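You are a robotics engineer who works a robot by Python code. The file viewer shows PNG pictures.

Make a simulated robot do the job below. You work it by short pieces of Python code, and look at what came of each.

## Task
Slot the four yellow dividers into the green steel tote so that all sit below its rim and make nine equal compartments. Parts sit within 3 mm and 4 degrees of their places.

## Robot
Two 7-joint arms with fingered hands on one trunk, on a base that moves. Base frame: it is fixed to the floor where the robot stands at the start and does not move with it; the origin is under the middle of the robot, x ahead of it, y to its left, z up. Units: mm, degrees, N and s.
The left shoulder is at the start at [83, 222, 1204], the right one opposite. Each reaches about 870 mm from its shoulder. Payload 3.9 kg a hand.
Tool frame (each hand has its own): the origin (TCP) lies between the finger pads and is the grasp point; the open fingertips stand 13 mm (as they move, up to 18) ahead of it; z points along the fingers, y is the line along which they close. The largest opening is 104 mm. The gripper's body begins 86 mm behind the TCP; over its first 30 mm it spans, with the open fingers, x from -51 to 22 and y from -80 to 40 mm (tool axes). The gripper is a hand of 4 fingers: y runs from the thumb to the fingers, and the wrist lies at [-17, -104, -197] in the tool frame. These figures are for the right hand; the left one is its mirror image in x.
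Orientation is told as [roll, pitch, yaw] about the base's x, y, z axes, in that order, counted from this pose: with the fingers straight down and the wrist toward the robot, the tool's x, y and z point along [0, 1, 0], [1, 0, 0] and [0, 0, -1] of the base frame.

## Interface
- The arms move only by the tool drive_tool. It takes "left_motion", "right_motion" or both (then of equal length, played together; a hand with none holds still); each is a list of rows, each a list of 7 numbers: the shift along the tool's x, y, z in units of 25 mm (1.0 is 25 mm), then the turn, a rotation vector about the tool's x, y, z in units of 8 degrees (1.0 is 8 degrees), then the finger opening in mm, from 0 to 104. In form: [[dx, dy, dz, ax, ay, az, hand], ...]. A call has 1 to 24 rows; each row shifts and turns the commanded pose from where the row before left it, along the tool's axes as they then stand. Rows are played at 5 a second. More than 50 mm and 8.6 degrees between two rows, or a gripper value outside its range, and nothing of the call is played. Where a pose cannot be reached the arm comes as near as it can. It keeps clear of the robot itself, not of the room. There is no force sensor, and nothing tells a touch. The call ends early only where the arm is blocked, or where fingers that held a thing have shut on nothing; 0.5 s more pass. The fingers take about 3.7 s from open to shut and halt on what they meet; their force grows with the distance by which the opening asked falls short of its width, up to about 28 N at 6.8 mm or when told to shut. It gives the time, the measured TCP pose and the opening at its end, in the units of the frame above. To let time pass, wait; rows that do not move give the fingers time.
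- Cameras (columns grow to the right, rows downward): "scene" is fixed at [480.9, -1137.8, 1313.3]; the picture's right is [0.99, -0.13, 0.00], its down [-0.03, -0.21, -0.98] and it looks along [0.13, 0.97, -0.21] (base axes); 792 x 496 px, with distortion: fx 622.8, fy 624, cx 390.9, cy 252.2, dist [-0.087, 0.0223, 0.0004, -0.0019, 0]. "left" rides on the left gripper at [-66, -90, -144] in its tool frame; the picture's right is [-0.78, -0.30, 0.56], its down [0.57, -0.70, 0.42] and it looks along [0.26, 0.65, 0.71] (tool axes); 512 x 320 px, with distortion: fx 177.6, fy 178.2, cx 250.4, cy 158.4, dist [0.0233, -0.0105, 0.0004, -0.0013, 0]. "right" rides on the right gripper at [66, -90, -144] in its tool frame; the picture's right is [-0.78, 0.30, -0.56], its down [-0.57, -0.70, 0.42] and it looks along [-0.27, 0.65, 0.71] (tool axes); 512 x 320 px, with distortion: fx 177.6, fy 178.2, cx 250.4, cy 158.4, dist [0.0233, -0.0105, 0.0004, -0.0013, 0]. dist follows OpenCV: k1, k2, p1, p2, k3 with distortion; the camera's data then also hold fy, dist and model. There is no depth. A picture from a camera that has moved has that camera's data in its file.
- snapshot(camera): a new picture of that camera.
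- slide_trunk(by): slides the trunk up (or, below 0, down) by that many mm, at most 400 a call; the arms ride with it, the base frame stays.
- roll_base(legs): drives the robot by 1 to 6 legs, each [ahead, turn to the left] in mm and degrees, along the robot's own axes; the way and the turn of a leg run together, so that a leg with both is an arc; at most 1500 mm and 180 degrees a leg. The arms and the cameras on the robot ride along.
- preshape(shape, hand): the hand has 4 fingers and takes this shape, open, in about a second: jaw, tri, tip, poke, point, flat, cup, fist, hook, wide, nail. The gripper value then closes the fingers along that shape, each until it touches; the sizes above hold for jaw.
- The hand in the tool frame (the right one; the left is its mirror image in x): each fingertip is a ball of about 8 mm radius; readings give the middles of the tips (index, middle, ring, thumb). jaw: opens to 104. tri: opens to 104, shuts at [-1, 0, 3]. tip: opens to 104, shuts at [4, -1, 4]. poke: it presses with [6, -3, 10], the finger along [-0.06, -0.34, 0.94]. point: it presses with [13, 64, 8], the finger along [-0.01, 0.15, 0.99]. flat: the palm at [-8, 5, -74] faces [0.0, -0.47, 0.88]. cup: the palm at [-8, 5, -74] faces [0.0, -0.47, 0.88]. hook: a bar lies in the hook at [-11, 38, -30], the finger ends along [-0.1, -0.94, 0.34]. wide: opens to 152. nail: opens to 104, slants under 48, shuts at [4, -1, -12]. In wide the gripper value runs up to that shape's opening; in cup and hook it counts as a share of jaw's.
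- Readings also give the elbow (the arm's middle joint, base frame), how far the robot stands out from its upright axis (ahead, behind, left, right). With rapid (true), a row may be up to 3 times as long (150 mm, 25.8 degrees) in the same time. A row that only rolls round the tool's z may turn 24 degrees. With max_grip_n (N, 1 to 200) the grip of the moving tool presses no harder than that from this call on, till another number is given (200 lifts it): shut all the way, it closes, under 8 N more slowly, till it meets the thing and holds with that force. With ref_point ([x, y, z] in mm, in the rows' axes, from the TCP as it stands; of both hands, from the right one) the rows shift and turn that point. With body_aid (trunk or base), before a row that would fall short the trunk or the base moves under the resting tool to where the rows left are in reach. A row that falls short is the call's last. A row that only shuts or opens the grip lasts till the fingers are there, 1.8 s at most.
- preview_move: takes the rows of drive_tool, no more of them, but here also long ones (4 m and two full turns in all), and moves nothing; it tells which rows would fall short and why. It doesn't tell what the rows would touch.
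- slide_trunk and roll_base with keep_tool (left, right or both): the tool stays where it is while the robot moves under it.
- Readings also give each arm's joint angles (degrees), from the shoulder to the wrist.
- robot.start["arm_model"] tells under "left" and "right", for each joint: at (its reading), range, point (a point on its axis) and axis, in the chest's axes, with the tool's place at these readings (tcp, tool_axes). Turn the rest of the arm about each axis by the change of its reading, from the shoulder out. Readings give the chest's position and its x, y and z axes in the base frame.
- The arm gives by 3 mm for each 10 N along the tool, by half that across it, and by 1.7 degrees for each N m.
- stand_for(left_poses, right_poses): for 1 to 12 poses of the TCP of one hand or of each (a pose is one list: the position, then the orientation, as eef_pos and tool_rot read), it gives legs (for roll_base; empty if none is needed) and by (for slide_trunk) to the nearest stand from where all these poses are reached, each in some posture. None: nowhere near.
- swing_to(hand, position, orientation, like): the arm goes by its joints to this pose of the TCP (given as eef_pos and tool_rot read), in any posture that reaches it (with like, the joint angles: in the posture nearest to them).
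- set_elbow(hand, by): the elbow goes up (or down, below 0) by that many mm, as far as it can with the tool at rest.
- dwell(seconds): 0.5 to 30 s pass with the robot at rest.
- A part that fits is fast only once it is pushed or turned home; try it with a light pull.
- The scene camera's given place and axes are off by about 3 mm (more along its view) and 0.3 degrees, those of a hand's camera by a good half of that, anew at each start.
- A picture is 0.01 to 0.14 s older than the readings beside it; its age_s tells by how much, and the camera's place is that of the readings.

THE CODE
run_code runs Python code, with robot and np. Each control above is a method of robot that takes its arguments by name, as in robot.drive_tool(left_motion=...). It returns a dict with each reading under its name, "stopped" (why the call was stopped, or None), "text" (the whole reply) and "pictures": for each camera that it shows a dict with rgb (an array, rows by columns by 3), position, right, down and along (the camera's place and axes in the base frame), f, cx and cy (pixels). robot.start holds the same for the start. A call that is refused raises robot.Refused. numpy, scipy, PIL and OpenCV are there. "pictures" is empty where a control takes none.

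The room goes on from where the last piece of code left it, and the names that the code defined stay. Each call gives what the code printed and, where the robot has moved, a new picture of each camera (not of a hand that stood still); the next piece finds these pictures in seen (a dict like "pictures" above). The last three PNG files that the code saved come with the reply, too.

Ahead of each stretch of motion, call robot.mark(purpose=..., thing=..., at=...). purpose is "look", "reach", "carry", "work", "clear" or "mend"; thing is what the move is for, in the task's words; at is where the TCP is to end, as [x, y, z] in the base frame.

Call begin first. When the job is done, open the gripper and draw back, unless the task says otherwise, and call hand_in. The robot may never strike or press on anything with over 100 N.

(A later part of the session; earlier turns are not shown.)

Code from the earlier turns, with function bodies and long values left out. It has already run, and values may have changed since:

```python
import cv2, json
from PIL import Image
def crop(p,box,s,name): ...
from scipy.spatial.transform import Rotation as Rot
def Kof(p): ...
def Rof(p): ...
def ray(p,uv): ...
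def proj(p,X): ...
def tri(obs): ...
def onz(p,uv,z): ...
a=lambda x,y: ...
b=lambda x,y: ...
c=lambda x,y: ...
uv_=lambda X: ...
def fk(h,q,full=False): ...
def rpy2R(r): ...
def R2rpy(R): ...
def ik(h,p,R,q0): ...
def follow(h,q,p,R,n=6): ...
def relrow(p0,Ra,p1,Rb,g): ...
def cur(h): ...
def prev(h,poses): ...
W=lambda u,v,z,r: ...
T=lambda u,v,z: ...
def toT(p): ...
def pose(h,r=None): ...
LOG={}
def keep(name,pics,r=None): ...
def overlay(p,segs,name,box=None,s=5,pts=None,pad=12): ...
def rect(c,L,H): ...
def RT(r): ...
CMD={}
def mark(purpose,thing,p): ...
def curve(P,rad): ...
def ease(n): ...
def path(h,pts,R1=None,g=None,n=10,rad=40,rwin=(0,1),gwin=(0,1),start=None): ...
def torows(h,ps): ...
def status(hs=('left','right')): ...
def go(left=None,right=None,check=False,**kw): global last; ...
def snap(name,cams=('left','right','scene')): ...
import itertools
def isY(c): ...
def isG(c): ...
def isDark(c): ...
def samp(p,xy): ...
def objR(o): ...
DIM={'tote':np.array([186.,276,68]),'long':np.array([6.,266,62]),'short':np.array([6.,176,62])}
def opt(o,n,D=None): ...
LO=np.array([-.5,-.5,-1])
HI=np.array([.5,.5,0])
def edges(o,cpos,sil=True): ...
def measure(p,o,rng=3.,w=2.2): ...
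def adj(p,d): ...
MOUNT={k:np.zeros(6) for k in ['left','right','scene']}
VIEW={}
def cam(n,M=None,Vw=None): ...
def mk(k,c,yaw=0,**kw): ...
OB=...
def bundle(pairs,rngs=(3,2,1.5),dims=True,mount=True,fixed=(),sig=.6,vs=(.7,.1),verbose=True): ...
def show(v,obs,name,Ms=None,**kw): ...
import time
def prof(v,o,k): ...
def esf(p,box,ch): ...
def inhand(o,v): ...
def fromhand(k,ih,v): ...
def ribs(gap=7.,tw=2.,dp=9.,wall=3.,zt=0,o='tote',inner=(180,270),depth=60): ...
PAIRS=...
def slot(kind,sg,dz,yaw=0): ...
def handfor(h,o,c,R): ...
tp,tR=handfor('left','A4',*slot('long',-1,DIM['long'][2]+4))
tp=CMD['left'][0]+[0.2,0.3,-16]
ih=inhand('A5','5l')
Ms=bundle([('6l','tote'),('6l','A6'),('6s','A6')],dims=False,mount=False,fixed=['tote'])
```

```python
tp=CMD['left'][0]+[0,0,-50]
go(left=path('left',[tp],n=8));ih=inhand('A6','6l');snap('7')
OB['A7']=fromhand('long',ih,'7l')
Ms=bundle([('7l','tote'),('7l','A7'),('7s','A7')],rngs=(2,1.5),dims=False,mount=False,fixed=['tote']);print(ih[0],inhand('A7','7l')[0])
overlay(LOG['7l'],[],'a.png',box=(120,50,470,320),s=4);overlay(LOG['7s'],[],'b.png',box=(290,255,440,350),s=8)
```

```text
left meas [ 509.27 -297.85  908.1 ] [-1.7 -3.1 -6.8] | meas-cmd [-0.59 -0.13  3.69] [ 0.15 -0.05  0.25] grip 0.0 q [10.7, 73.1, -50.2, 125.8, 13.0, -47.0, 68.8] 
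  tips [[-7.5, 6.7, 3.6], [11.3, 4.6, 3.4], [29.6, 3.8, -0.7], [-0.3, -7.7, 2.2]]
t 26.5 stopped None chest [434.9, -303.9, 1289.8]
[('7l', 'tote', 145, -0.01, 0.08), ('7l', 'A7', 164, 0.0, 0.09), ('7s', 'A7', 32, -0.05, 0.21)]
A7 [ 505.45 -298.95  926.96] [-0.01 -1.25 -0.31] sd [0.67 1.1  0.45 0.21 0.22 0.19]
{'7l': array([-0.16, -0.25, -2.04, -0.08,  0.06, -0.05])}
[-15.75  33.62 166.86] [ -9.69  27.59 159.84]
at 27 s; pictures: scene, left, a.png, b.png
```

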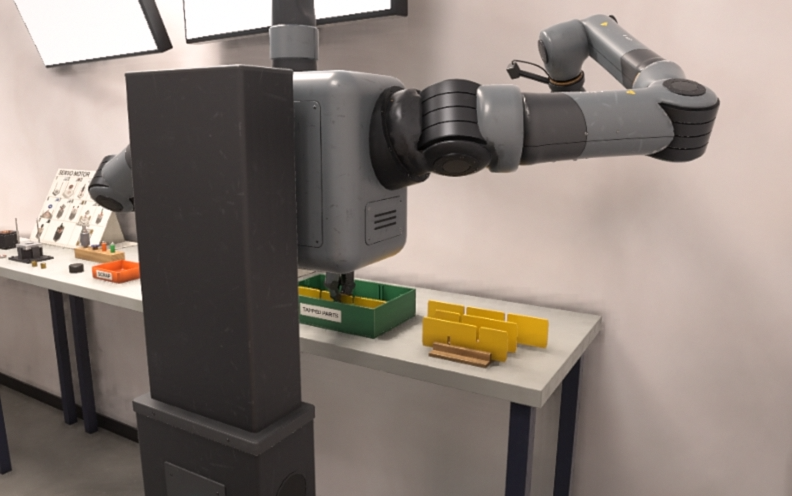

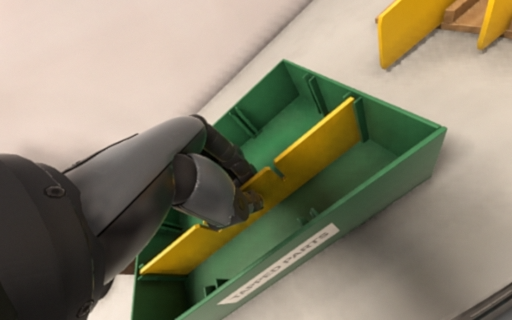

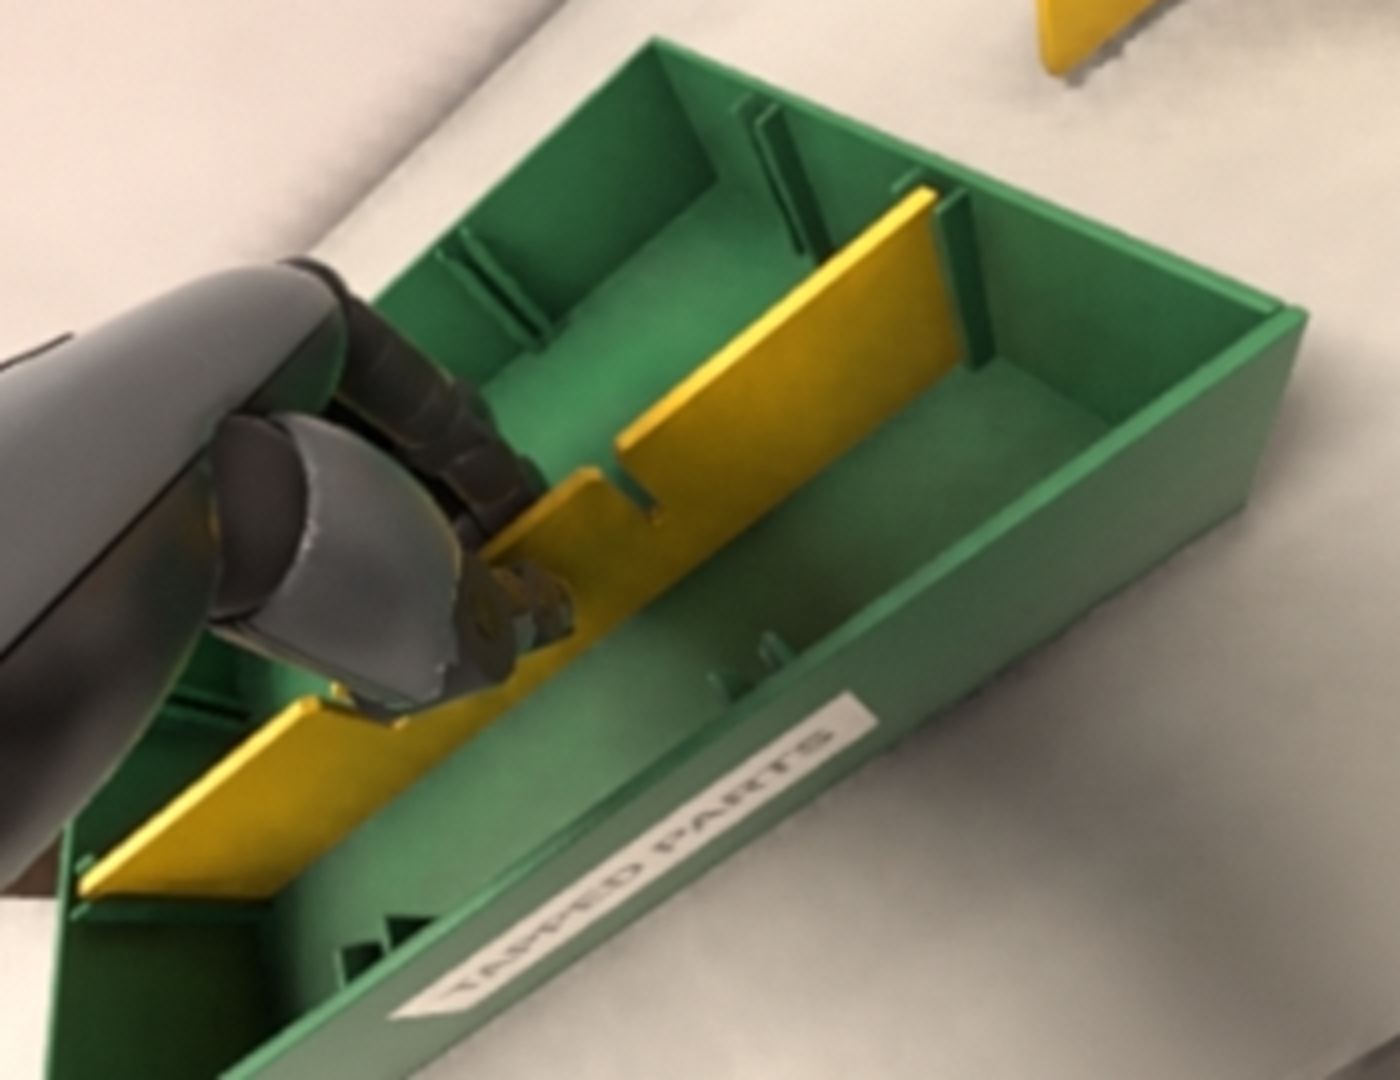

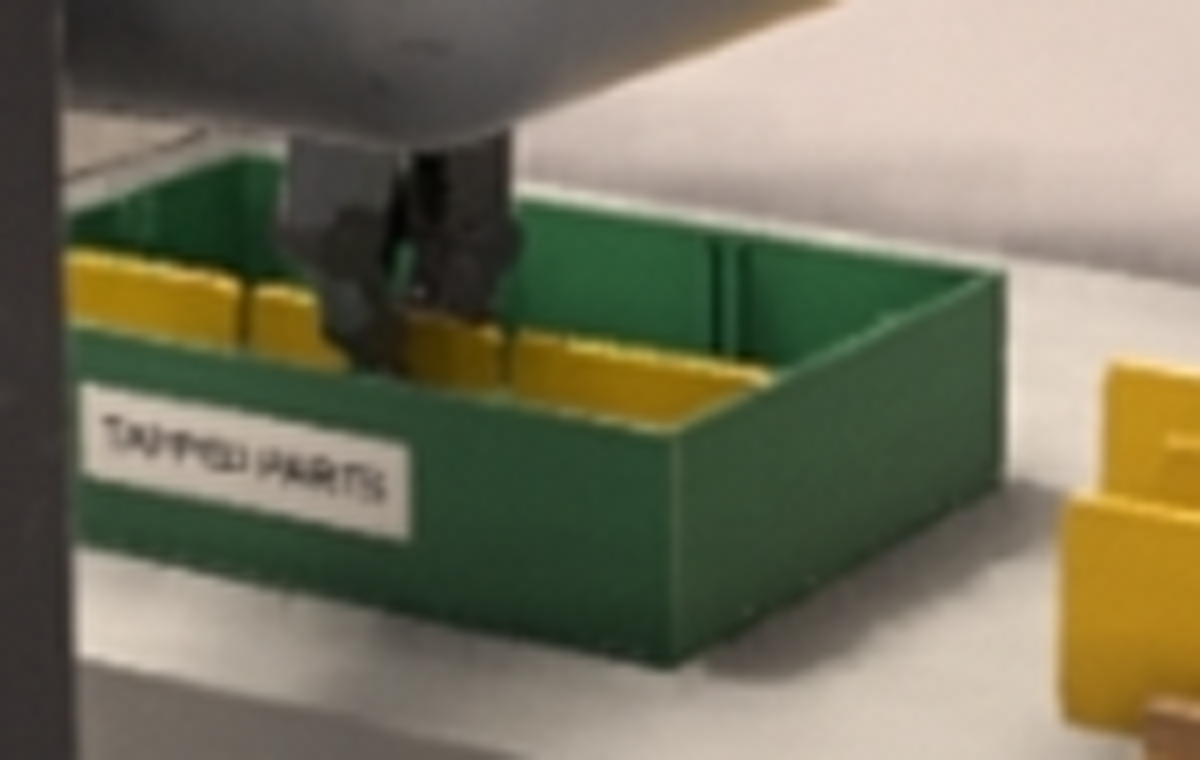

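```python
from scipy.ndimage import gaussian_filter, binary_dilation, binary_opening
import scipy.sparse as sp, scipy.sparse.linalg as spl, os
print(os.cpu_count())
G=dict(ix=180.,iy=270.,wall=2.5,H=65.,fl=3.,gap=7.5,rt=2.,rd=8.5,rz=2.,t=4.,L=266.,Ls=176.,h=59.,nw=7.,nd=30.,nl=45.,ns=30.)
def boxes(o,g):
    B=[]
    if o['k']=='tote':
        a,b,w,H=g['ix']/2,g['iy']/2,g['wall'],g['H']
        B+=[([-a-w,-b-w,-H],[-a,b+w,0],0),([a,-b-w,-H],[a+w,b+w,0],1),([-a-w+.01,-b-w-.01,-H],[a+w-.01,-b,-.01],2),([-a-w+.01,b,-H],[a+w-.01,b+w+.01,-.01],3),([-a,-b,-H],[a,b,-H+g['fl']],4)];k=5
        for ax,(e,f) in enumerate([(a,b),(b,a)]):
            for sg,c0,sd in itertools.product([-1,1],repeat=3):
                P=np.zeros((2,3));P[:,ax]=[sg*e,sg*(e-g['rd'])];P[:,1-ax]=[c0*f/3+sd*g['gap']/2,c0*f/3+sd*(g['gap']/2+g['rt'])];P[:,2]=[-H+1,-g['rz']];B.append((P.min(0),P.max(0),k));k+=1
    else:
        L=g['L'] if o['k']=='long' else g['Ls'];n=g['nl'] if o['k']=='long' else g['ns'];t=g['t']/2;h=g['h'];w=g['nw']/2
        for y0,y1 in [(-L/2,-n-w),(-n+w,n-w),(n+w,L/2)]: B.append(([-t,y0,-h],[t,y1,0],0))
        for sg,up in zip([-1,1],o.get('up',(1,1))): B.append(([-t,sg*n-w-.01,-h if up else -h+g['nd']],[t,sg*n+w+.01,-g['nd'] if up else 0],0))
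    return [(np.array(a,float),np.array(b,float),k) for a,b,k in B]
def chamf(o,g):
    if o['k']=='tote': return np.zeros((0,3))
    L=g['L'] if o['k']=='long' else g['Ls'];n=g['nl'] if o['k']=='long' else g['ns'];P=[]
    for x in [-2,2]:
        for sg,up in zip([-1,1],o.get('up',(1,1))):
            P+=[[x,sg*(L/2-1),-1],[x,sg*(L/2-1),-g['h']+1]]+[[x,sg*n+d,-1 if up else 1-g['h']] for d in [-4.5,4.5]]
    return o['c']+np.array(P)@objR(o).T
SS=4;DIRS={}
def dirs(p):
    if p['cam'] not in DIRS:
        H,Wd=p['rgb'].shape[:2];yy,xx=np.mgrid[:H*SS,:Wd*SS]
        u=(xx+(((yy*3)%SS)+.5)/SS)/SS-.5;v=(yy+((xx%SS)+.5)/SS)/SS-.5
        x=cv2.undistortPointsIter(np.stack([u,v],-1).reshape(-1,1,2),Kof(p),np.array(p['dist'],float),None,None,(3,20,1e-7)).reshape(H*SS,Wd*SS,2)
        DIRS[p['cam']]=x.astype(np.float32)
    return DIRS[p['cam']]
CORN=np.array(list(itertools.product([0,1],repeat=3)))
def render(c,obs,g,roi):
    D=dirs(c)[roi[1]*SS:roi[3]*SS,roi[0]*SS:roi[2]*SS];Z=np.full(D.shape[:2],1e9,np.float32);I=np.zeros(D.shape[:2],np.int32)
    for oi,o in enumerate(obs):
        R=objR(o);M=(R.T@Rof(c).T).astype(np.float32);org=R.T@(c['position']-o['c']);inv=[1/(M[k,0]*D[...,0]+M[k,1]*D[...,1]+M[k,2]+np.float32(1e-9)) for k in range(3)]
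        for lo,hi,k in boxes(o,g):
            X=o['c']+(lo+CORN*(hi-lo))@R.T;cc=(X-c['position'])@Rof(c).T
            if (np.hypot(cc[:,0],cc[:,1])<2.2*cc[:,2]).all():
                uv=(proj(c,X)-roi[:2]+.5)*SS;a=np.maximum(uv.min(0)-3*SS,0).astype(int);b=np.maximum(uv.max(0)+3*SS,0).astype(int);sl=np.s_[a[1]:b[1],a[0]:b[0]]
            else: sl=np.s_[:,:]
            if Z[sl].size==0: continue
            tn=[];tf=None
            for ax in range(3):
                t1=np.float32(lo[ax]-org[ax])*inv[ax][sl];t2=np.float32(hi[ax]-org[ax])*inv[ax][sl];tn.append(np.minimum(t1,t2));m=np.maximum(t1,t2);tf=m if tf is None else np.minimum(tf,m)
            t=np.maximum(np.maximum(tn[0],tn[1]),tn[2]);hit=(t<tf)&(t>0)&(t<Z[sl])
            th_=t[hit];Z[sl][hit]=th_;I[sl][hit]=1+oi*100+k*3+(tn[1][hit]==th_)+2*((tn[2][hit]==th_)&(tn[1][hit]!=th_))
    return I
SIG={'left':.62,'right':.8,'scene':.62}
def down(A,sg):
    A=cv2.GaussianBlur(A.astype(np.float32),(0,0),sg*SS);return cv2.resize(A,None,fx=1/SS,fy=1/SS,interpolation=cv2.INTER_AREA)
def roiof(c,obs):
    A=np.vstack([proj(c,opt(o,LO+CORN*(HI-LO))) for o in obs]);H,Wd=c['rgb'].shape[:2]
    return np.array([max(0,A[:,0].min()-8),max(0,A[:,1].min()-8),min(Wd,A[:,0].max()+9),min(H,A[:,1].max()+9)]).astype(int)
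def occl(v):
    p=LOG[v];im=cv2.GaussianBlur(p['rgb'].astype(np.float32),(0,0),.7);m=np.zeros(im.shape[:2],np.uint8)
    if p['cam']=='scene':
        m[:,:302]=1;cv2.fillPoly(m,[np.array([[300,0],[411,0],[411,250],[346,277],[300,269]])],1)
        d=(im.max(-1)<110)&(im[...,1]<1.12*im[...,0])&(im[...,2]>.55*im[...,0]);m|=binary_dilation(binary_opening(d,iterations=1),iterations=3)
    else:
        P=np.array(p.get('poly',[[0,148],[60,160],[140,125],[200,108],[245,145],[262,172],[255,188],[268,198],[268,212],[250,222],[218,235],[172,212],[135,265],[105,295],[92,320],[0,320]]))
        if p['cam']=='right': P[:,0]=501-P[:,0];P[P[:,0]>500,0]=512
        cv2.fillPoly(m,[P],1)
    return m>0
def colours(v,c,obs,g,roi,cell=7):
    I=render(c,obs,g,roi);sg=SIG[c['cam']];im=c['rgb'][roi[1]:roi[3],roi[0]:roi[2]].astype(float);H,Wd=im.shape[:2]
    ids=np.unique(I);cov=np.stack([down(I==i,sg) for i in ids]);edge=binary_dilation(cov.max(0)<.93,iterations=2)
    bad=occl(v).astype(np.uint8)
    for o in obs:
        for X in chamf(o,g):
            uv=proj(c,X)[0];z=(X-c['position'])@c['along']
            if z>20 and np.abs(uv).max()<2000: cv2.circle(bad,(int(round(uv[0])),int(round(uv[1]))),int(round(1+2.5*c['f']/z)),1,-1)
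    ok=edge&~(bad>0)[roi[1]:roi[3],roi[0]:roi[2]];ys,xs=np.nonzero(ok);ny,nx=H//cell+2,Wd//cell+2
    f,pi=np.nonzero(cov[:,ys,xs]>1e-3);cv_=cov[f,ys[pi],xs[pi]];gy,gx=ys[pi]/cell,xs[pi]/cell;iy,ix=gy.astype(int),gx.astype(int);r_=[];c_=[];w_=[]
    for dy,dx in itertools.product([0,1],[0,1]): r_.append(pi);c_.append((f*ny+iy+dy)*nx+ix+dx);w_.append(cv_*(1-abs(gy-iy-dy))*(1-abs(gx-ix-dx)))
    un,ci=np.unique(np.concatenate(c_),return_inverse=True);A=sp.csr_matrix((np.concatenate(w_),(np.concatenate(r_),ci)),shape=(len(ys),len(un)))
    pr=[]
    for st in [1,nx]:
        j=np.minimum(np.searchsorted(un,un+st),len(un)-1);k=np.nonzero(un[j]==un+st)[0];pr.append(np.c_[k,j[k]])
    pr=np.vstack(pr);Lp=sp.csr_matrix((np.tile([1.,-1],len(pr)),(np.repeat(np.arange(len(pr)),2),pr.ravel())),shape=(len(pr),len(un)))
    Rg=.5*Lp.T@Lp+1e-5*sp.eye(len(un));y=im[ys,xs];w=np.ones(len(ys))
    for it in range(2):
        lu=spl.splu((A.T@sp.diags(w)@A+Rg).tocsc());col=lu.solve(A.T@(w[:,None]*y));res=y-A@col
        if it==0: w=1/(1+(res**2).mean(1)/36)
    from scipy.ndimage import distance_transform_edt as edt
    Cg=np.zeros((len(ids)*ny*nx,3));Cg[un]=col;has=np.zeros(len(Cg),bool);has[un]=1;Cg=Cg.reshape(len(ids),ny,nx,3);has=has.reshape(len(ids),ny,nx)
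    for k in range(len(ids)):
        if has[k].any(): j=edt(~has[k],return_distances=False,return_indices=True);Cg[k]=Cg[k][j[0],j[1]]
    lut=np.full(1000,-1);lut[ids[has.any((1,2))]]=np.nonzero(has.any((1,2)))[0]
    def diff(Ia,Ib):
        a,b=np.nonzero(Ia!=Ib);fa,fb=lut[Ia[a,b]],lut[Ib[a,b]];k=(fa>=0)&(fb>=0);a,b,fa,fb=a[k],b[k],fa[k],fb[k];gy,gx=np.rint(a/SS/cell).astype(int),np.rint(b/SS/cell).astype(int)
        Dm=np.zeros(Ia.shape+(3,),np.float32);Dm[a,b]=Cg[fa,gy,gx]-Cg[fb,gy,gx];return down(Dm,sg)[ys,xs]
    return dict(I=I,res=res,w=w,ys=ys,xs=xs,diff=diff,A=A,lu=lu,fit=A@col,im=im)
def rfit(views,free,gk=(),its=4,verbose=True,vs=(.9,.12),priors=None,mount=False):
    # views: {view:[objects]}, free: objects whose pose is fitted, gk: sizes that are fitted
    names=[('o',o,i) for o in free for i in range(6)]+[('g',k,0) for k in gk]+[('v',v,i) for v in views if v[-1]!='s' for i in range(6)]
    if mount: names+=[('m',k,i) for k in MOUNT for i in range(6)]
    ix={n:i for i,n in enumerate(names)};out={}
    for it in range(its):
        Hs=np.zeros((len(names),)*2);gr=np.zeros(len(names))
        for v,on in views.items():
            c=cam(v);obs=[OB[o] for o in on];roi=roiof(c,obs);F=colours(v,c,obs,G,roi);out[v]=F;J=[];Tm=[]
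            for oi,o in enumerate(on):
                for i in range(6):
                    st=[.4,.4,.4,.2,.4 if OB[o]['k']!='tote' else .2,.2][i]*(1 if v[-1]!='s' else 2);Is=[]
                    for s in [1,-1]:
                        q=dict(OB[o]);d=np.zeros(6);d[i]=s*st;q['c']=q['c']+d[:3];q['r']=q['r']+d[3:];Is.append(render(c,obs[:oi]+[q]+obs[oi+1:],G,roi))
                    J.append(F['diff'](*Is)/(2*st));row=np.zeros(len(names))
                    if o in free: row[ix['o',o,i]]=1
                    # moving the camera = moving the object the other way
                    l=OB[o]['c']-c['position'];Dc=-np.eye(6);Dc[:3,3:]=np.radians(1)*np.array([[0,-l[2],l[1]],[l[2],0,-l[0]],[-l[1],l[0],0]])
                    if v[-1]!='s': row[ix['v',v,0]:ix['v',v,0]+6]=Dc[i]
                    if mount: Rc=Rof(LOG[v]).T;k=ix['m',c['cam'],0];row[k:k+6]=np.r_[Dc[i,:3]@Rc,Dc[i,3:]@Rc]
                    Tm.append(row)
            for k in gk:
                J.append(F['diff'](*[render(c,obs,{**G,k:G[k]+s*.4},roi) for s in [1,-1]])/.8);row=np.zeros(len(names));row[ix['g',k,0]]=1;Tm.append(row)
            J=np.stack(J,-1);Tm=np.array(Tm);w=F['w'];n=len(w);J2=J.reshape(n,-1);Jp=(J2-F['A']@F['lu'].solve(F['A'].T@(w[:,None]*J2))).reshape(J.shape)
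            s2=25.**2;Hs+=Tm.T@np.einsum('n,nci,ncj->ij',w,J,Jp,optimize=True)@Tm/s2;gr+=Tm.T@np.einsum('n,nci,nc->i',w,J,F['res'])/s2
        for (ty,k,i),j in ix.items():
            if ty=='v': s=vs[i//3];Hs[j,j]+=1/s**2;gr[j]-=VIEW.setdefault(k,np.zeros(6))[i]/s**2
            elif ty=='m': s=([2.5,2.5,5,.25,.25,.25] if k=='scene' else [1.3,1.3,2.5,.15,.15,.15])[i];Hs[j,j]+=1/s**2;gr[j]-=MOUNT[k][i]/s**2
            elif ty=='o' and OB[k]['k']=='tote' and i in (3,4): Hs[j,j]+=1e3;gr[j]-=OB[k]['r'][i-3]*1e3
            else: Hs[j,j]+=.1
        Cv=np.linalg.inv(Hs);dx=Cv@gr;dx*=min(1,2.5/np.abs(dx).max())
        for (ty,k,i),j in ix.items():
            if ty=='v': VIEW[k][i]+=dx[j]
            elif ty=='m': MOUNT[k][i]+=dx[j]
            elif ty=='g': G[k]+=dx[j]
            else: OB[k]['c' if i<3 else 'r'][i%3]+=dx[j]
        if verbose: print(it,'step',round(np.abs(dx).max(),2),{v:round(float(np.sqrt((F['res']**2).mean())),2) for v,F in out.items()})
        if np.abs(dx).max()<.08: break
    sd=np.sqrt(np.diag(Cv))
    for o in free: print(o,OB[o]['c'],Rot.from_matrix(objR(OB[o])).as_euler('xyz',degrees=True),'sd',sd[ix['o',o,0]:][:6])
    if gk: print({k:(round(float(G[k]),2),round(float(sd[ix['g',k,0]]),2)) for k in gk})
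    print({v:VIEW[v] for v in views if v in VIEW},MOUNT if mount else '')
    return out
def rshow(F,name,s=3):
    a=F['im'].copy();b=np.zeros_like(a);b[F['ys'],F['xs']]=F['fit'];c=np.zeros_like(a);c[F['ys'],F['xs']]=128+4*F['res']
    Image.fromarray(cv2.resize(np.clip(np.hstack([b,c]),0,255).astype(np.uint8),None,fx=s,fy=s,interpolation=cv2.INTER_NEAREST)).save(name)
OB['A7']=fromhand('long',inhand('A6','6l'),'7l')
import copy;BK=copy.deepcopy((OB,MOUNT,VIEW,DIM))
t0=time.time();out=rfit({'7l':['tote','A7'],'7s':['tote','A7']},['A7'],its=1);print(time.time()-t0)
rshow(out['7l'],'a.png',2);rshow(out['7s'],'b.png',4)
```

```text
2
0 step 0.88 {'7l': 8.44, '7s': 12.05}
A7 [ 508.78 -289.49  923.47] [ 0.27 -0.4  -0.1 ] sd [0.19 0.38 0.22 0.12 0.15 0.1 ]
{'7l': array([ 0.52, -0.97, -2.05, -0.02,  0.12,  0.04])} 
4.231801986694336
at 27 s; pictures: a.png, b.png
```

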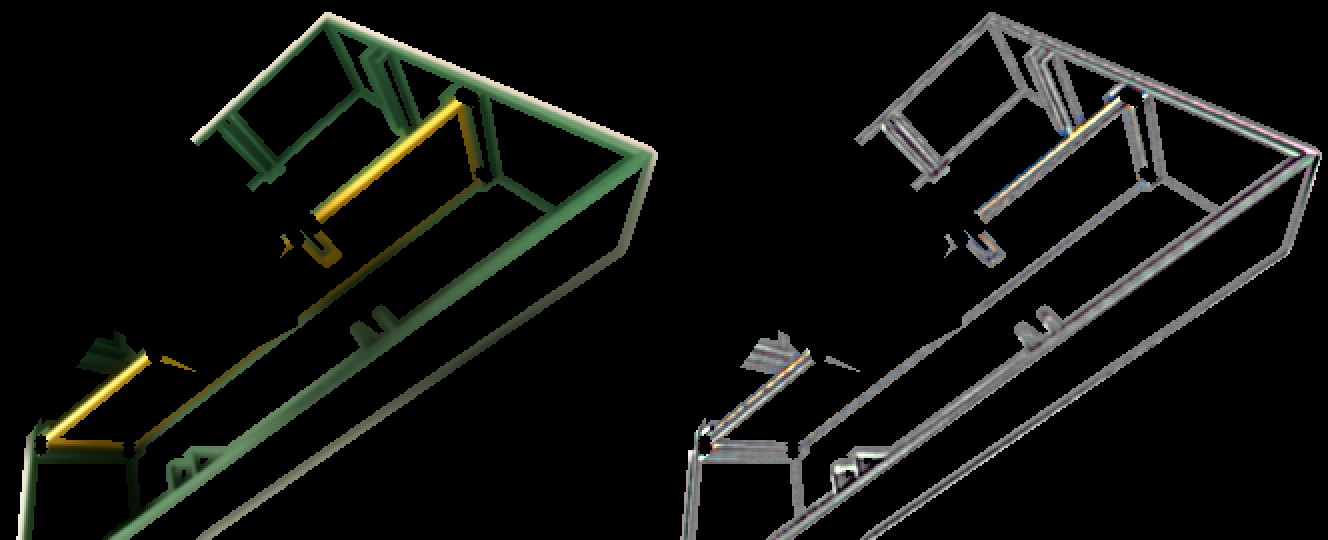

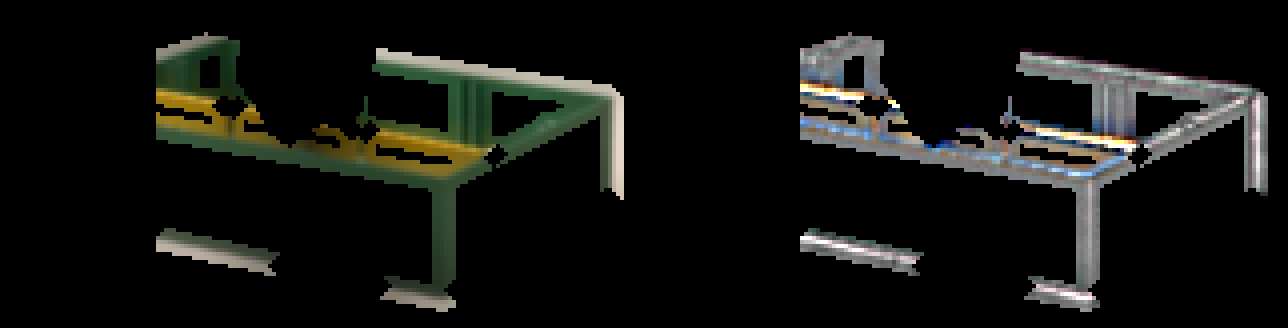

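```python
OPEN=[[0,148],[60,160],[140,125],[200,108],[256,142],[254,158],[240,170],[242,197],[290,255],[288,280],[272,280],[215,250],[172,212],[135,265],[105,295],[92,320],[0,320]]
for v in ['0l','1l','0r','1r']: LOG[v]['poly']=OPEN
VS={'0l':['tote'],'1l':['tote'],'1s':['tote'],'4l':['tote','A4'],'4s':['tote','A4'],'6l':['tote','A6'],'6s':['tote','A6'],'7l':['tote','A7'],'7s':['tote','A7']}
t0=time.time();out=rfit(VS,['tote','A4','A6','A7'],gk=[k for k in G if k not in('Ls','ns')],its=3,mount=True);print(time.time()-t0)
rshow(out['7l'],'a.png',2);rshow(out['6s'],'b.png',4)
```

```text
0 step 2.5 {'0l': 5.47, '1l': 4.68, '1s': 8.25, '4l': 9.46, '4s': 8.83, '6l': 6.79, '6s': 9.16, '7l': 6.42, '7s': 10.07}
1 step 1.77 {'0l': 5.27, '1l': 4.33, '1s': 7.03, '4l': 8.8, '4s': 7.17, '6l': 6.02, '6s': 7.58, '7l': 5.58, '7s': 8.57}
2 step 1.67 {'0l': 4.58, '1l': 3.95, '1s': 5.72, '4l': 7.79, '4s': 5.61, '6l': 5.11, '6s': 5.96, '7l': 4.8, '7s': 6.97}
tote [ 538.72 -289.18  927.94] [ 0.    0.02 -0.19] sd [0.94 0.87 1.1  0.03 0.03 0.1 ]
A4 [ 511.1  -289.81  995.83] [2.31 2.29 5.72] sd [0.94 0.87 1.1  0.07 0.13 0.1 ]
A6 [ 509.22 -288.82  973.81] [ 0.26 -0.42 -0.12] sd [0.94 0.87 1.1  0.08 0.13 0.11]
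A7 [ 508.11 -289.05  926.37] [ 0.24 -1.03 -0.03] sd [0.95 0.9  1.1  0.09 0.15 0.12]
{'ix': (180.26, 0.09), 'iy': (269.07, 0.11), 'wall': (2.69, 0.02), 'H': (65.37, 0.1), 'fl': (4.2, 0.18), 'gap': (6.59, 0.12), 'rt': (2.84, 0.09), 'rd': (7.04, 0.05), 'rz': (2.65, 0.09), 't': (4.56, 0.03), 'L': (266.71, 0.28), 'h': (59.17, 0.15), 'nw': (5.41, 0.25), 'nd': (30.8, 0.36), 'nl': (44.63, 0.17)}
{'0l': array([-0.48,  0.29, -0.52,  0.05, -0.  , -0.03]), '1l': array([-0.39,  0.04,  0.54, -0.01, -0.03, -0.12]), '4l': array([ 0.41, -0.09,  1.27, -0.04,  0.03,  0.01]), '6l': array([-0.11,  0.41, -0.28,  0.02, -0.05, -0.02]), '7l': array([ 0.51, -0.66, -1.07,  0.01,  0.03,  0.05])} {'left': array([ 0.85, -0.2 , -0.92,  0.08,  0.07,  0.14]), 'right': array([0., 0., 0., 0., 0., 0.]), 'scene': array([ 0.84,  0.71,  2.08,  0.28, -0.08, -0.32])}
48.45446562767029
at 27 s; pictures: a.png, b.png
```

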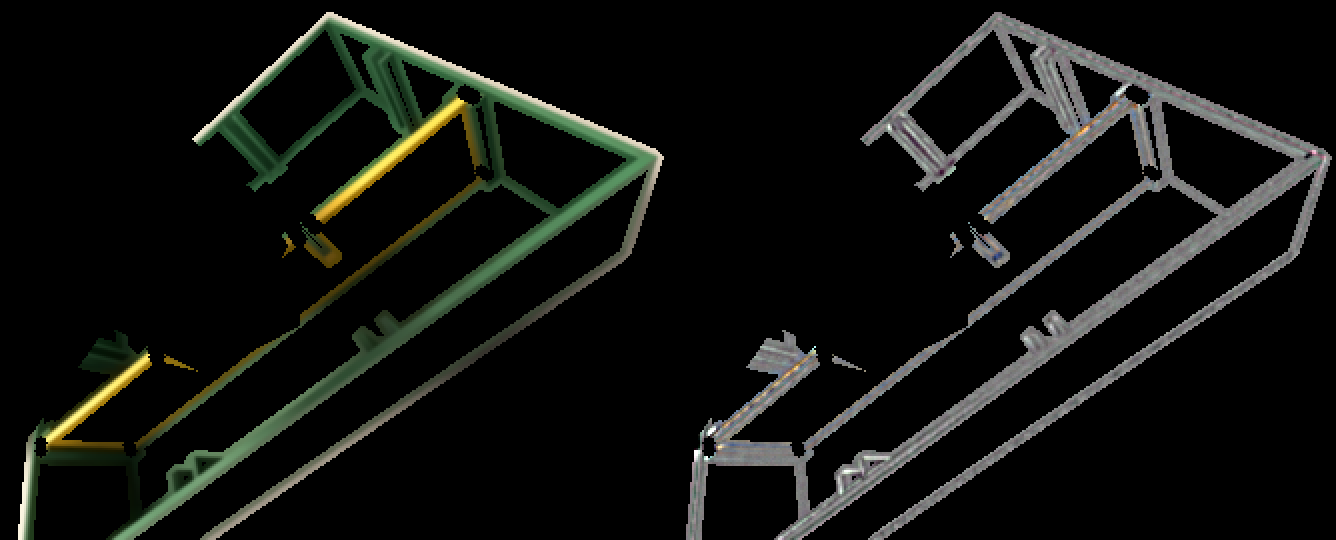

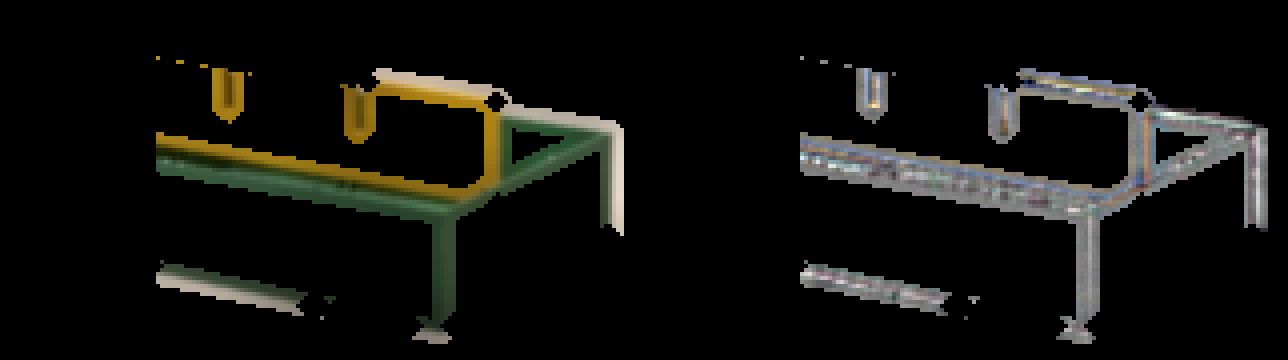

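```python
t0=time.time();out=rfit(VS,['tote','A4','A6','A7'],gk=[k for k in G if k not in('Ls','ns')],its=5,mount=True);print(time.time()-t0)
rshow(out['7l'],'a.png',2)
for v in ['2l','3l','4l','5l','6l','7l']:
    c=cam(v);t,R=LOG[v]['cmd'];t2,R2=LOG[v]['hand'];print(v,R.T@(c['position']-t),R2.T@(c['position']-t2),R.T@(LOG[v]['position']-t))
```

```text
0 step 0.97 {'0l': 4.14, '1l': 3.76, '1s': 5.34, '4l': 7.48, '4s': 5.35, '6l': 4.85, '6s': 5.63, '7l': 4.59, '7s': 6.54}
1 step 0.8 {'0l': 4.01, '1l': 3.71, '1s': 5.18, '4l': 7.33, '4s': 5.27, '6l': 4.81, '6s': 5.53, '7l': 4.57, '7s': 6.33}
2 step 0.42 {'0l': 3.97, '1l': 3.66, '1s': 5.14, '4l': 7.27, '4s': 5.28, '6l': 4.8, '6s': 5.54, '7l': 4.52, '7s': 6.33}
3 step 0.3 {'0l': 3.83, '1l': 3.67, '1s': 5.1, '4l': 7.2, '4s': 5.27, '6l': 4.8, '6s': 5.53, '7l': 4.52, '7s': 6.29}
4 step 0.36 {'0l': 3.71, '1l': 3.65, '1s': 5.01, '4l': 7.17, '4s': 5.22, '6l': 4.8, '6s': 5.5, '7l': 4.53, '7s': 6.27}
tote [ 539.18 -288.76  927.96] [ 0.01  0.01 -0.14] sd [0.93 0.86 1.09 0.03 0.03 0.09]
A4 [ 511.42 -289.26  995.64] [2.23 2.07 5.72] sd [0.93 0.86 1.1  0.07 0.13 0.1 ]
A6 [ 509.71 -288.26  973.55] [ 0.16 -0.54 -0.12] sd [0.93 0.86 1.1  0.07 0.13 0.11]
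A7 [ 508.68 -288.59  926.16] [ 0.13 -1.14 -0.06] sd [0.94 0.89 1.1  0.09 0.14 0.12]
{'ix': (180.2, 0.07), 'iy': (268.98, 0.11), 'wall': (2.71, 0.02), 'H': (65.57, 0.09), 'fl': (4.29, 0.17), 'gap': (6.04, 0.1), 'rt': (3.26, 0.08), 'rd': (6.83, 0.04), 'rz': (2.99, 0.08), 't': (4.58, 0.03), 'L': (266.87, 0.27), 'h': (59.32, 0.14), 'nw': (5.01, 0.25), 'nd': (31.1, 0.37), 'nl': (44.74, 0.16)}
{'0l': array([-0.47,  0.12, -1.44,  0.07, -0.01,  0.02]), '1l': array([-0.03, -0.14,  0.08,  0.  ,  0.  , -0.08]), '4l': array([ 0.12, -0.12,  1.54, -0.03, -0.06,  0.01]), '6l': array([-0.22,  0.65,  0.13, -0.01, -0.06, -0.04]), '7l': array([ 0.47, -0.53, -0.52,  0.01,  0.05,  0.03])} {'left': array([ 0.95, -0.16,  0.02,  0.06,  0.02,  0.08]), 'right': array([0., 0., 0., 0., 0., 0.]), 'scene': array([ 0.3 , -2.07,  1.46,  0.16, -0.06, -0.3 ])}
85.42129516601562
2l [ -66.77  -90.57 -142.52] [ -67.55  -89.89 -143.19] [ -65.97  -90.13 -143.  ]
3l [ -67.19  -91.36 -144.52] [ -66.96  -89.83 -144.46] [ -66.8   -91.86 -145.2 ]
4l [ -67.55  -90.22 -143.96] [ -67.04  -89.75 -143.98] [ -66.6   -90.18 -142.9 ]
5l [ -68.9   -90.41 -142.53] [ -67.4   -90.21 -142.61] [ -68.75  -89.29 -145.44]
6l [ -68.19  -89.73 -144.24] [ -67.24  -90.02 -144.12] [ -67.99  -89.28 -144.56]
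7l [ -68.55  -90.16 -145.71] [ -67.43  -89.99 -142.26] [ -67.27  -90.51 -146.75]
at 27 s; pictures: a.png
```

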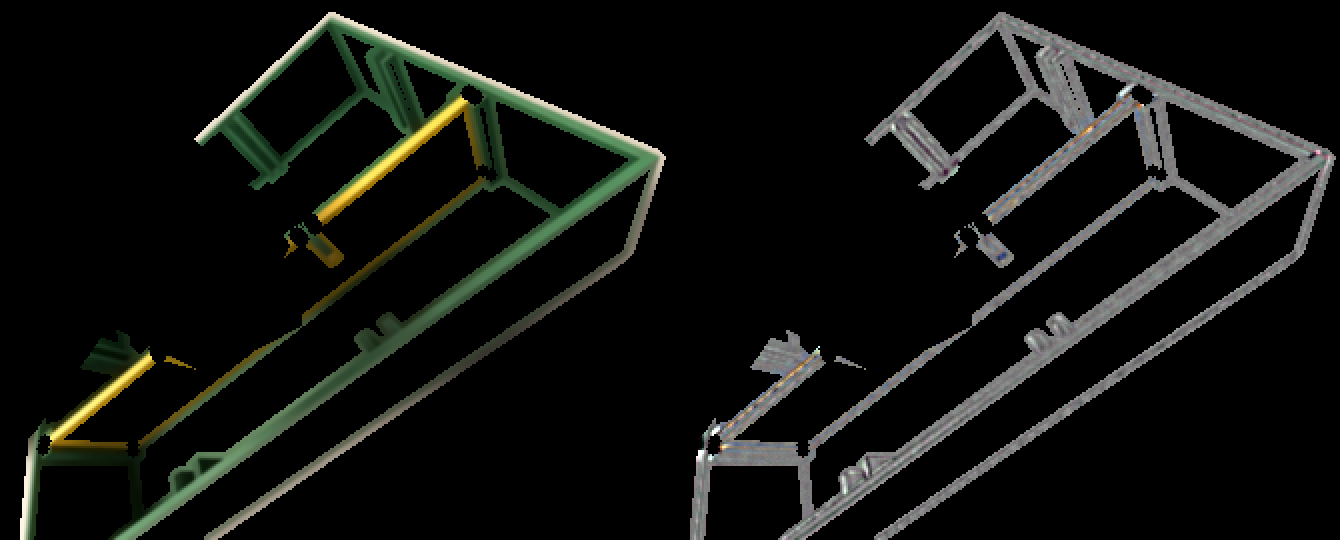

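```python
DIM['long']=np.array([4.5,266.3,58.6]);DIM['short']=np.array([4.5,176.3,58.6]);G['Ls']=177.;G['nw']=5.6
OB['At']=copy.deepcopy(OB['A7'])
p0=CMD['left'][0].copy();R_=CMD['left'][1]
mark('clear','first long yellow divider',p0+[0,0,2]);go(left=[(p0+[0,0,2],R_,0),(p0+[0,0,2],R_,24)])
tgt=[448.5,-647.5,958]
ps=path('left',[[p0[0],p0[1],985],[450,-640,985],tgt],RT([0,-2,-6]),32,n=18,rad=40,rwin=(.2,.9),gwin=(.3,.8))
if go(left=ps,check=True):
    mark('reach','first short yellow divider',tgt);go(left=ps);snap('8')
for o,x in [('S1',448),('S2',503),('B',558)]: OB[o+'8']=mk(OB[o]['k'],[x,-627.5,930],rack=1)
OB['S18']['up']=(1,0);OB['S28']['up']=(0,1)
HALF=[[0,148],[60,160],[140,125],[200,108],[250,145],[264,172],[255,183],[245,195],[274,212],[274,232],[250,242],[215,250],[172,212],[135,265],[105,295],[92,320],[0,320]]
LOG['8l']['poly']=HALF;LOG['8r']['poly']=OPEN
show('8l',['S18','S28','B8'],'a.png')
```

```text
left meas [ 509.43 -297.73  908.2 ] [-1.6 -3.1 -6.8] | meas-cmd [-0.43 -0.01  1.79] [ 0.25 -0.06  0.26] grip 25.6 q [10.8, 73.2, -50.2, 125.9, 13.1, -47.1, 68.8] 
  tips [[-8.9, 19.9, 3.9], [11.1, 19.2, 4.6], [30.7, 20.3, 0.3], [0.6, -21.5, 1.8]]
t 28.1 stopped None chest [435.2, -303.5, 1289.7]
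max step [(np.float64(31.557256235507918), np.float64(0.2517309313578113))]
every row is in reach
left meas [ 447.87 -648.    957.9 ] [-0.1 -2.1 -6.1] | meas-cmd [-0.63 -0.5  -0.1 ] [-0.11 -0.09 -0.1 ] grip 30.3 q [43.1, 15.9, -77.8, 111.7, 5.3, -96.3, 85.6] 
  tips [[-9.2, 23.0, 3.6], [11.3, 23.4, 4.0], [31.1, 22.6, 1.1], [0.2, -23.9, 3.4]]
t 32.0 stopped None chest [435.7, -301.7, 1289.0]
at 32 s; pictures: scene, left, a.png
```

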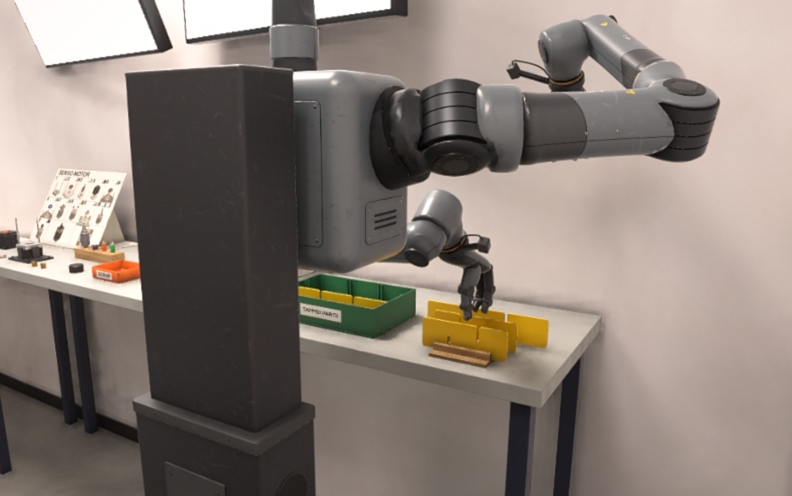

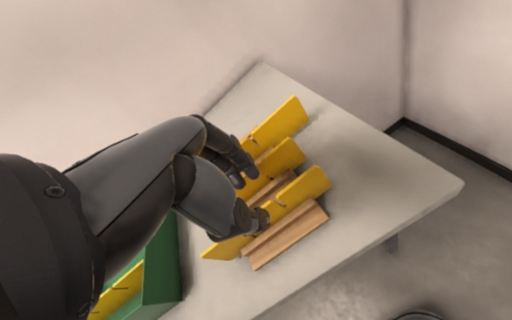

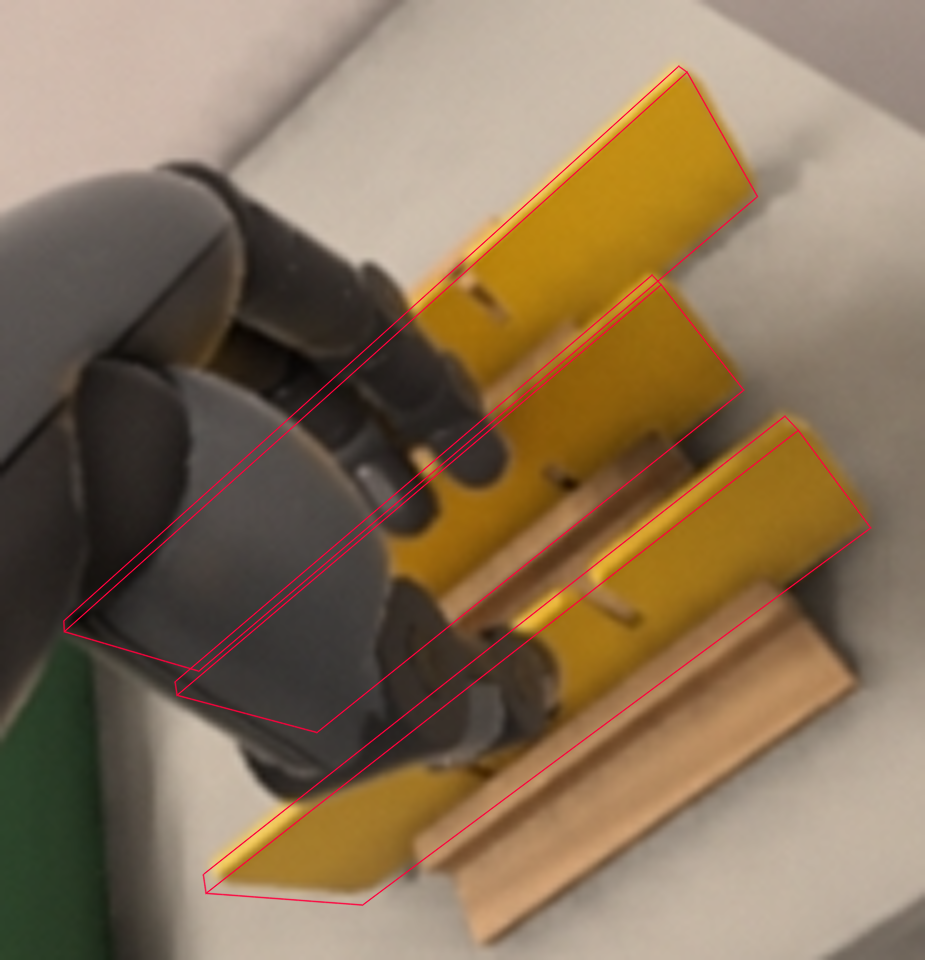

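```python
Ms=bundle([(v,o) for v in ['8l','8s'] for o in ['S18','S28','B8']],rngs=(4,2.5,1.5),dims=False,mount=False)
show('8l',['S18','S28','B8'],'a.png',Ms);show('8s',['S18','S28','B8'],'b.png',Ms)
c=cam('8l');t,R=LOG['8l']['cmd'];print(R.T@(c['position']-t))
```

```text
[('8l', 'S18', 40, -0.03, 0.14), ('8l', 'S28', 12, -0.03, 0.09), ('8l', 'B8', 47, 0.03, 0.14), ('8s', 'S18', 22, -0.12, 0.22), ('8s', 'S28', 6, 0.05, 0.07), ('8s', 'B8', 74, 0.01, 0.1)]
B8 [ 557.8  -627.99  927.82] [-0.01 -3.42 -0.29] sd [1.2  0.39 0.44 0.09 0.54 0.28]
S18 [ 448.78 -628.02  929.18] [ 0.01 -0.13  0.  ] sd [0.77 0.44 0.61 0.1  0.46 0.2 ]
S28 [ 501.4  -627.86  930.1 ] [ 0.   -0.19 -0.95] sd [2.62 0.47 1.25 0.1  2.57 2.96]
{'8l': array([-0.53,  1.11, -0.16,  0.07,  0.04,  0.07])}
[ -67.2   -89.21 -144.26]
at 32 s; pictures: a.png, b.png
```

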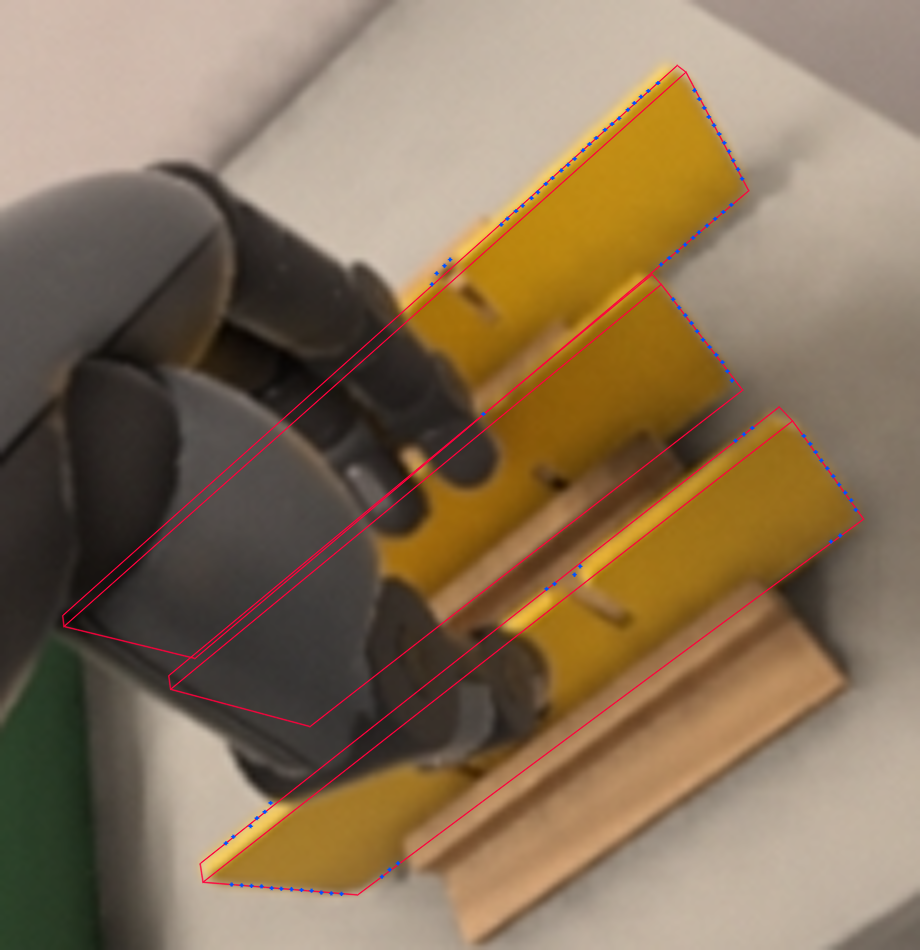

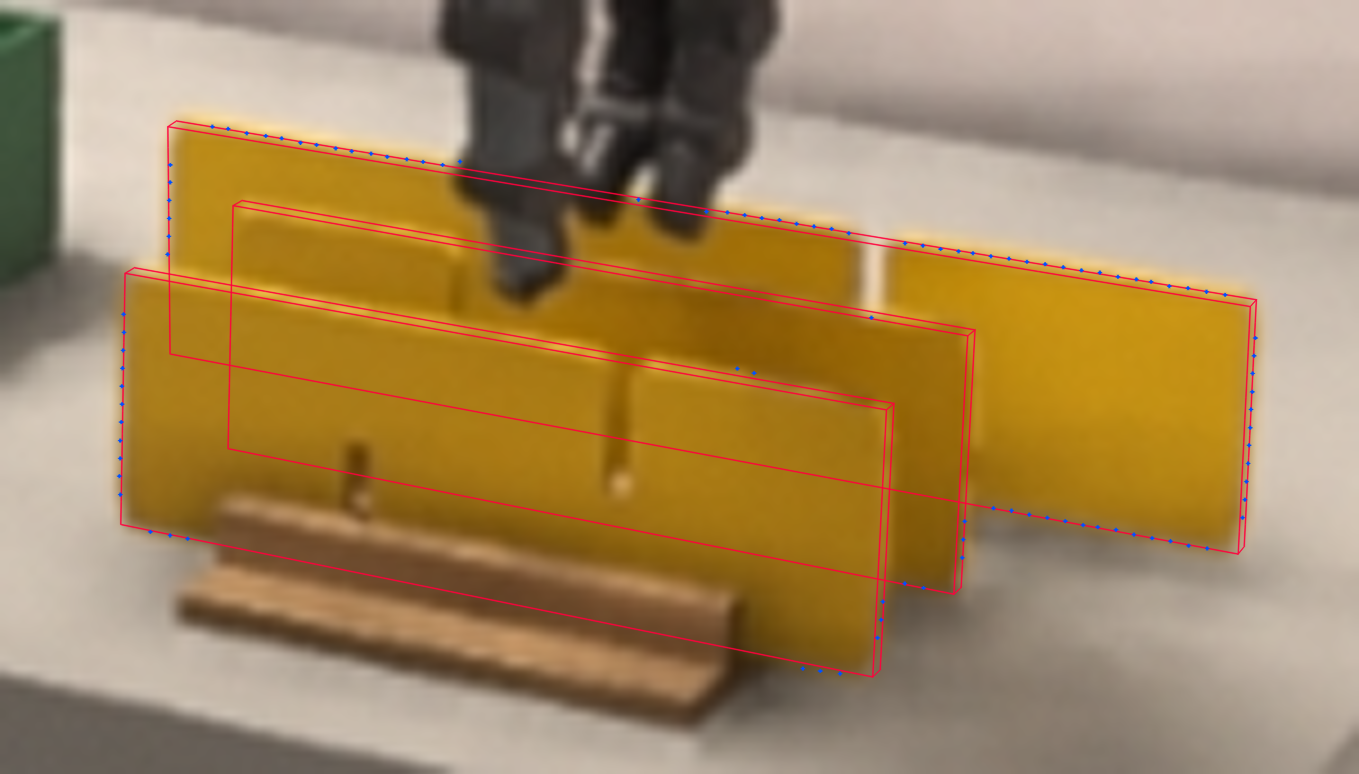

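```python
tgt=[449.2,-648,914]
mark('reach','first short yellow divider',tgt)
ps=path('left',[tgt],None,24,n=5);ps.append((ps[-1][0],ps[-1][1],0))
go(left=ps)
tgt=[559.2,-243.3,983]
ps=path('left',[[449.2,-648,1012],[557,-250,1012],tgt],RT([0,-2,84]),0,n=24,rad=45,rwin=(.2,.92))
fin=ps[1::2]+[(np.array([559.2,-243.3,908]),ps[-1][1],0)]
if go(left=ps,check=True) and go(left=fin,check=True):
    mark('carry','first short yellow divider',tgt);go(left=ps);snap('9')
    OB['S19']=mk('short',[539.2,-243.8,999],90,up=(1,0));show('9l',['S19','tote','At'],'a.png');show('9s',['S19','tote','At'],'b.png')
```

```text
left meas [ 448.31 -647.41  915.6 ] [-0.2 -2.1 -6.2] | meas-cmd [-0.89  0.59  1.6 ] [-0.21 -0.08 -0.21] grip 0.6 q [40.6, 16.1, -81.1, 106.9, 2.1, -90.6, 87.4] 
  tips [[-6.9, 7.9, 4.3], [11.2, 7.2, 2.6], [30.2, 3.8, 0.5], [0.3, -7.5, 2.1]]
t 35.2 stopped None chest [435.8, -301.9, 1289.0]
max step [(np.float64(28.385062179268296), np.float64(6.8681318681318775))]
every row is in reach
max step [(np.float64(75.00000000000011), np.float64(13.736263736263743))]
every row is in reach
left meas [ 558.55 -242.57  983.7 ] [ 0.2 -2.1 84. ] | meas-cmd [-0.65  0.73  0.7 ] [0.12 0.19 0.01] grip 0.1 q [63.2, 64.4, -80.5, 113.9, 56.3, -105.7, 148.1] 
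  tips [[-6.9, 7.9, 4.3], [10.8, 5.5, 3.4], [30.6, 1.9, -0.2], [0.3, -7.5, 2.1]]
t 40.3 stopped None chest [435.8, -301.6, 1288.9]
at 40 s; pictures: scene, left, a.png, b.png
```

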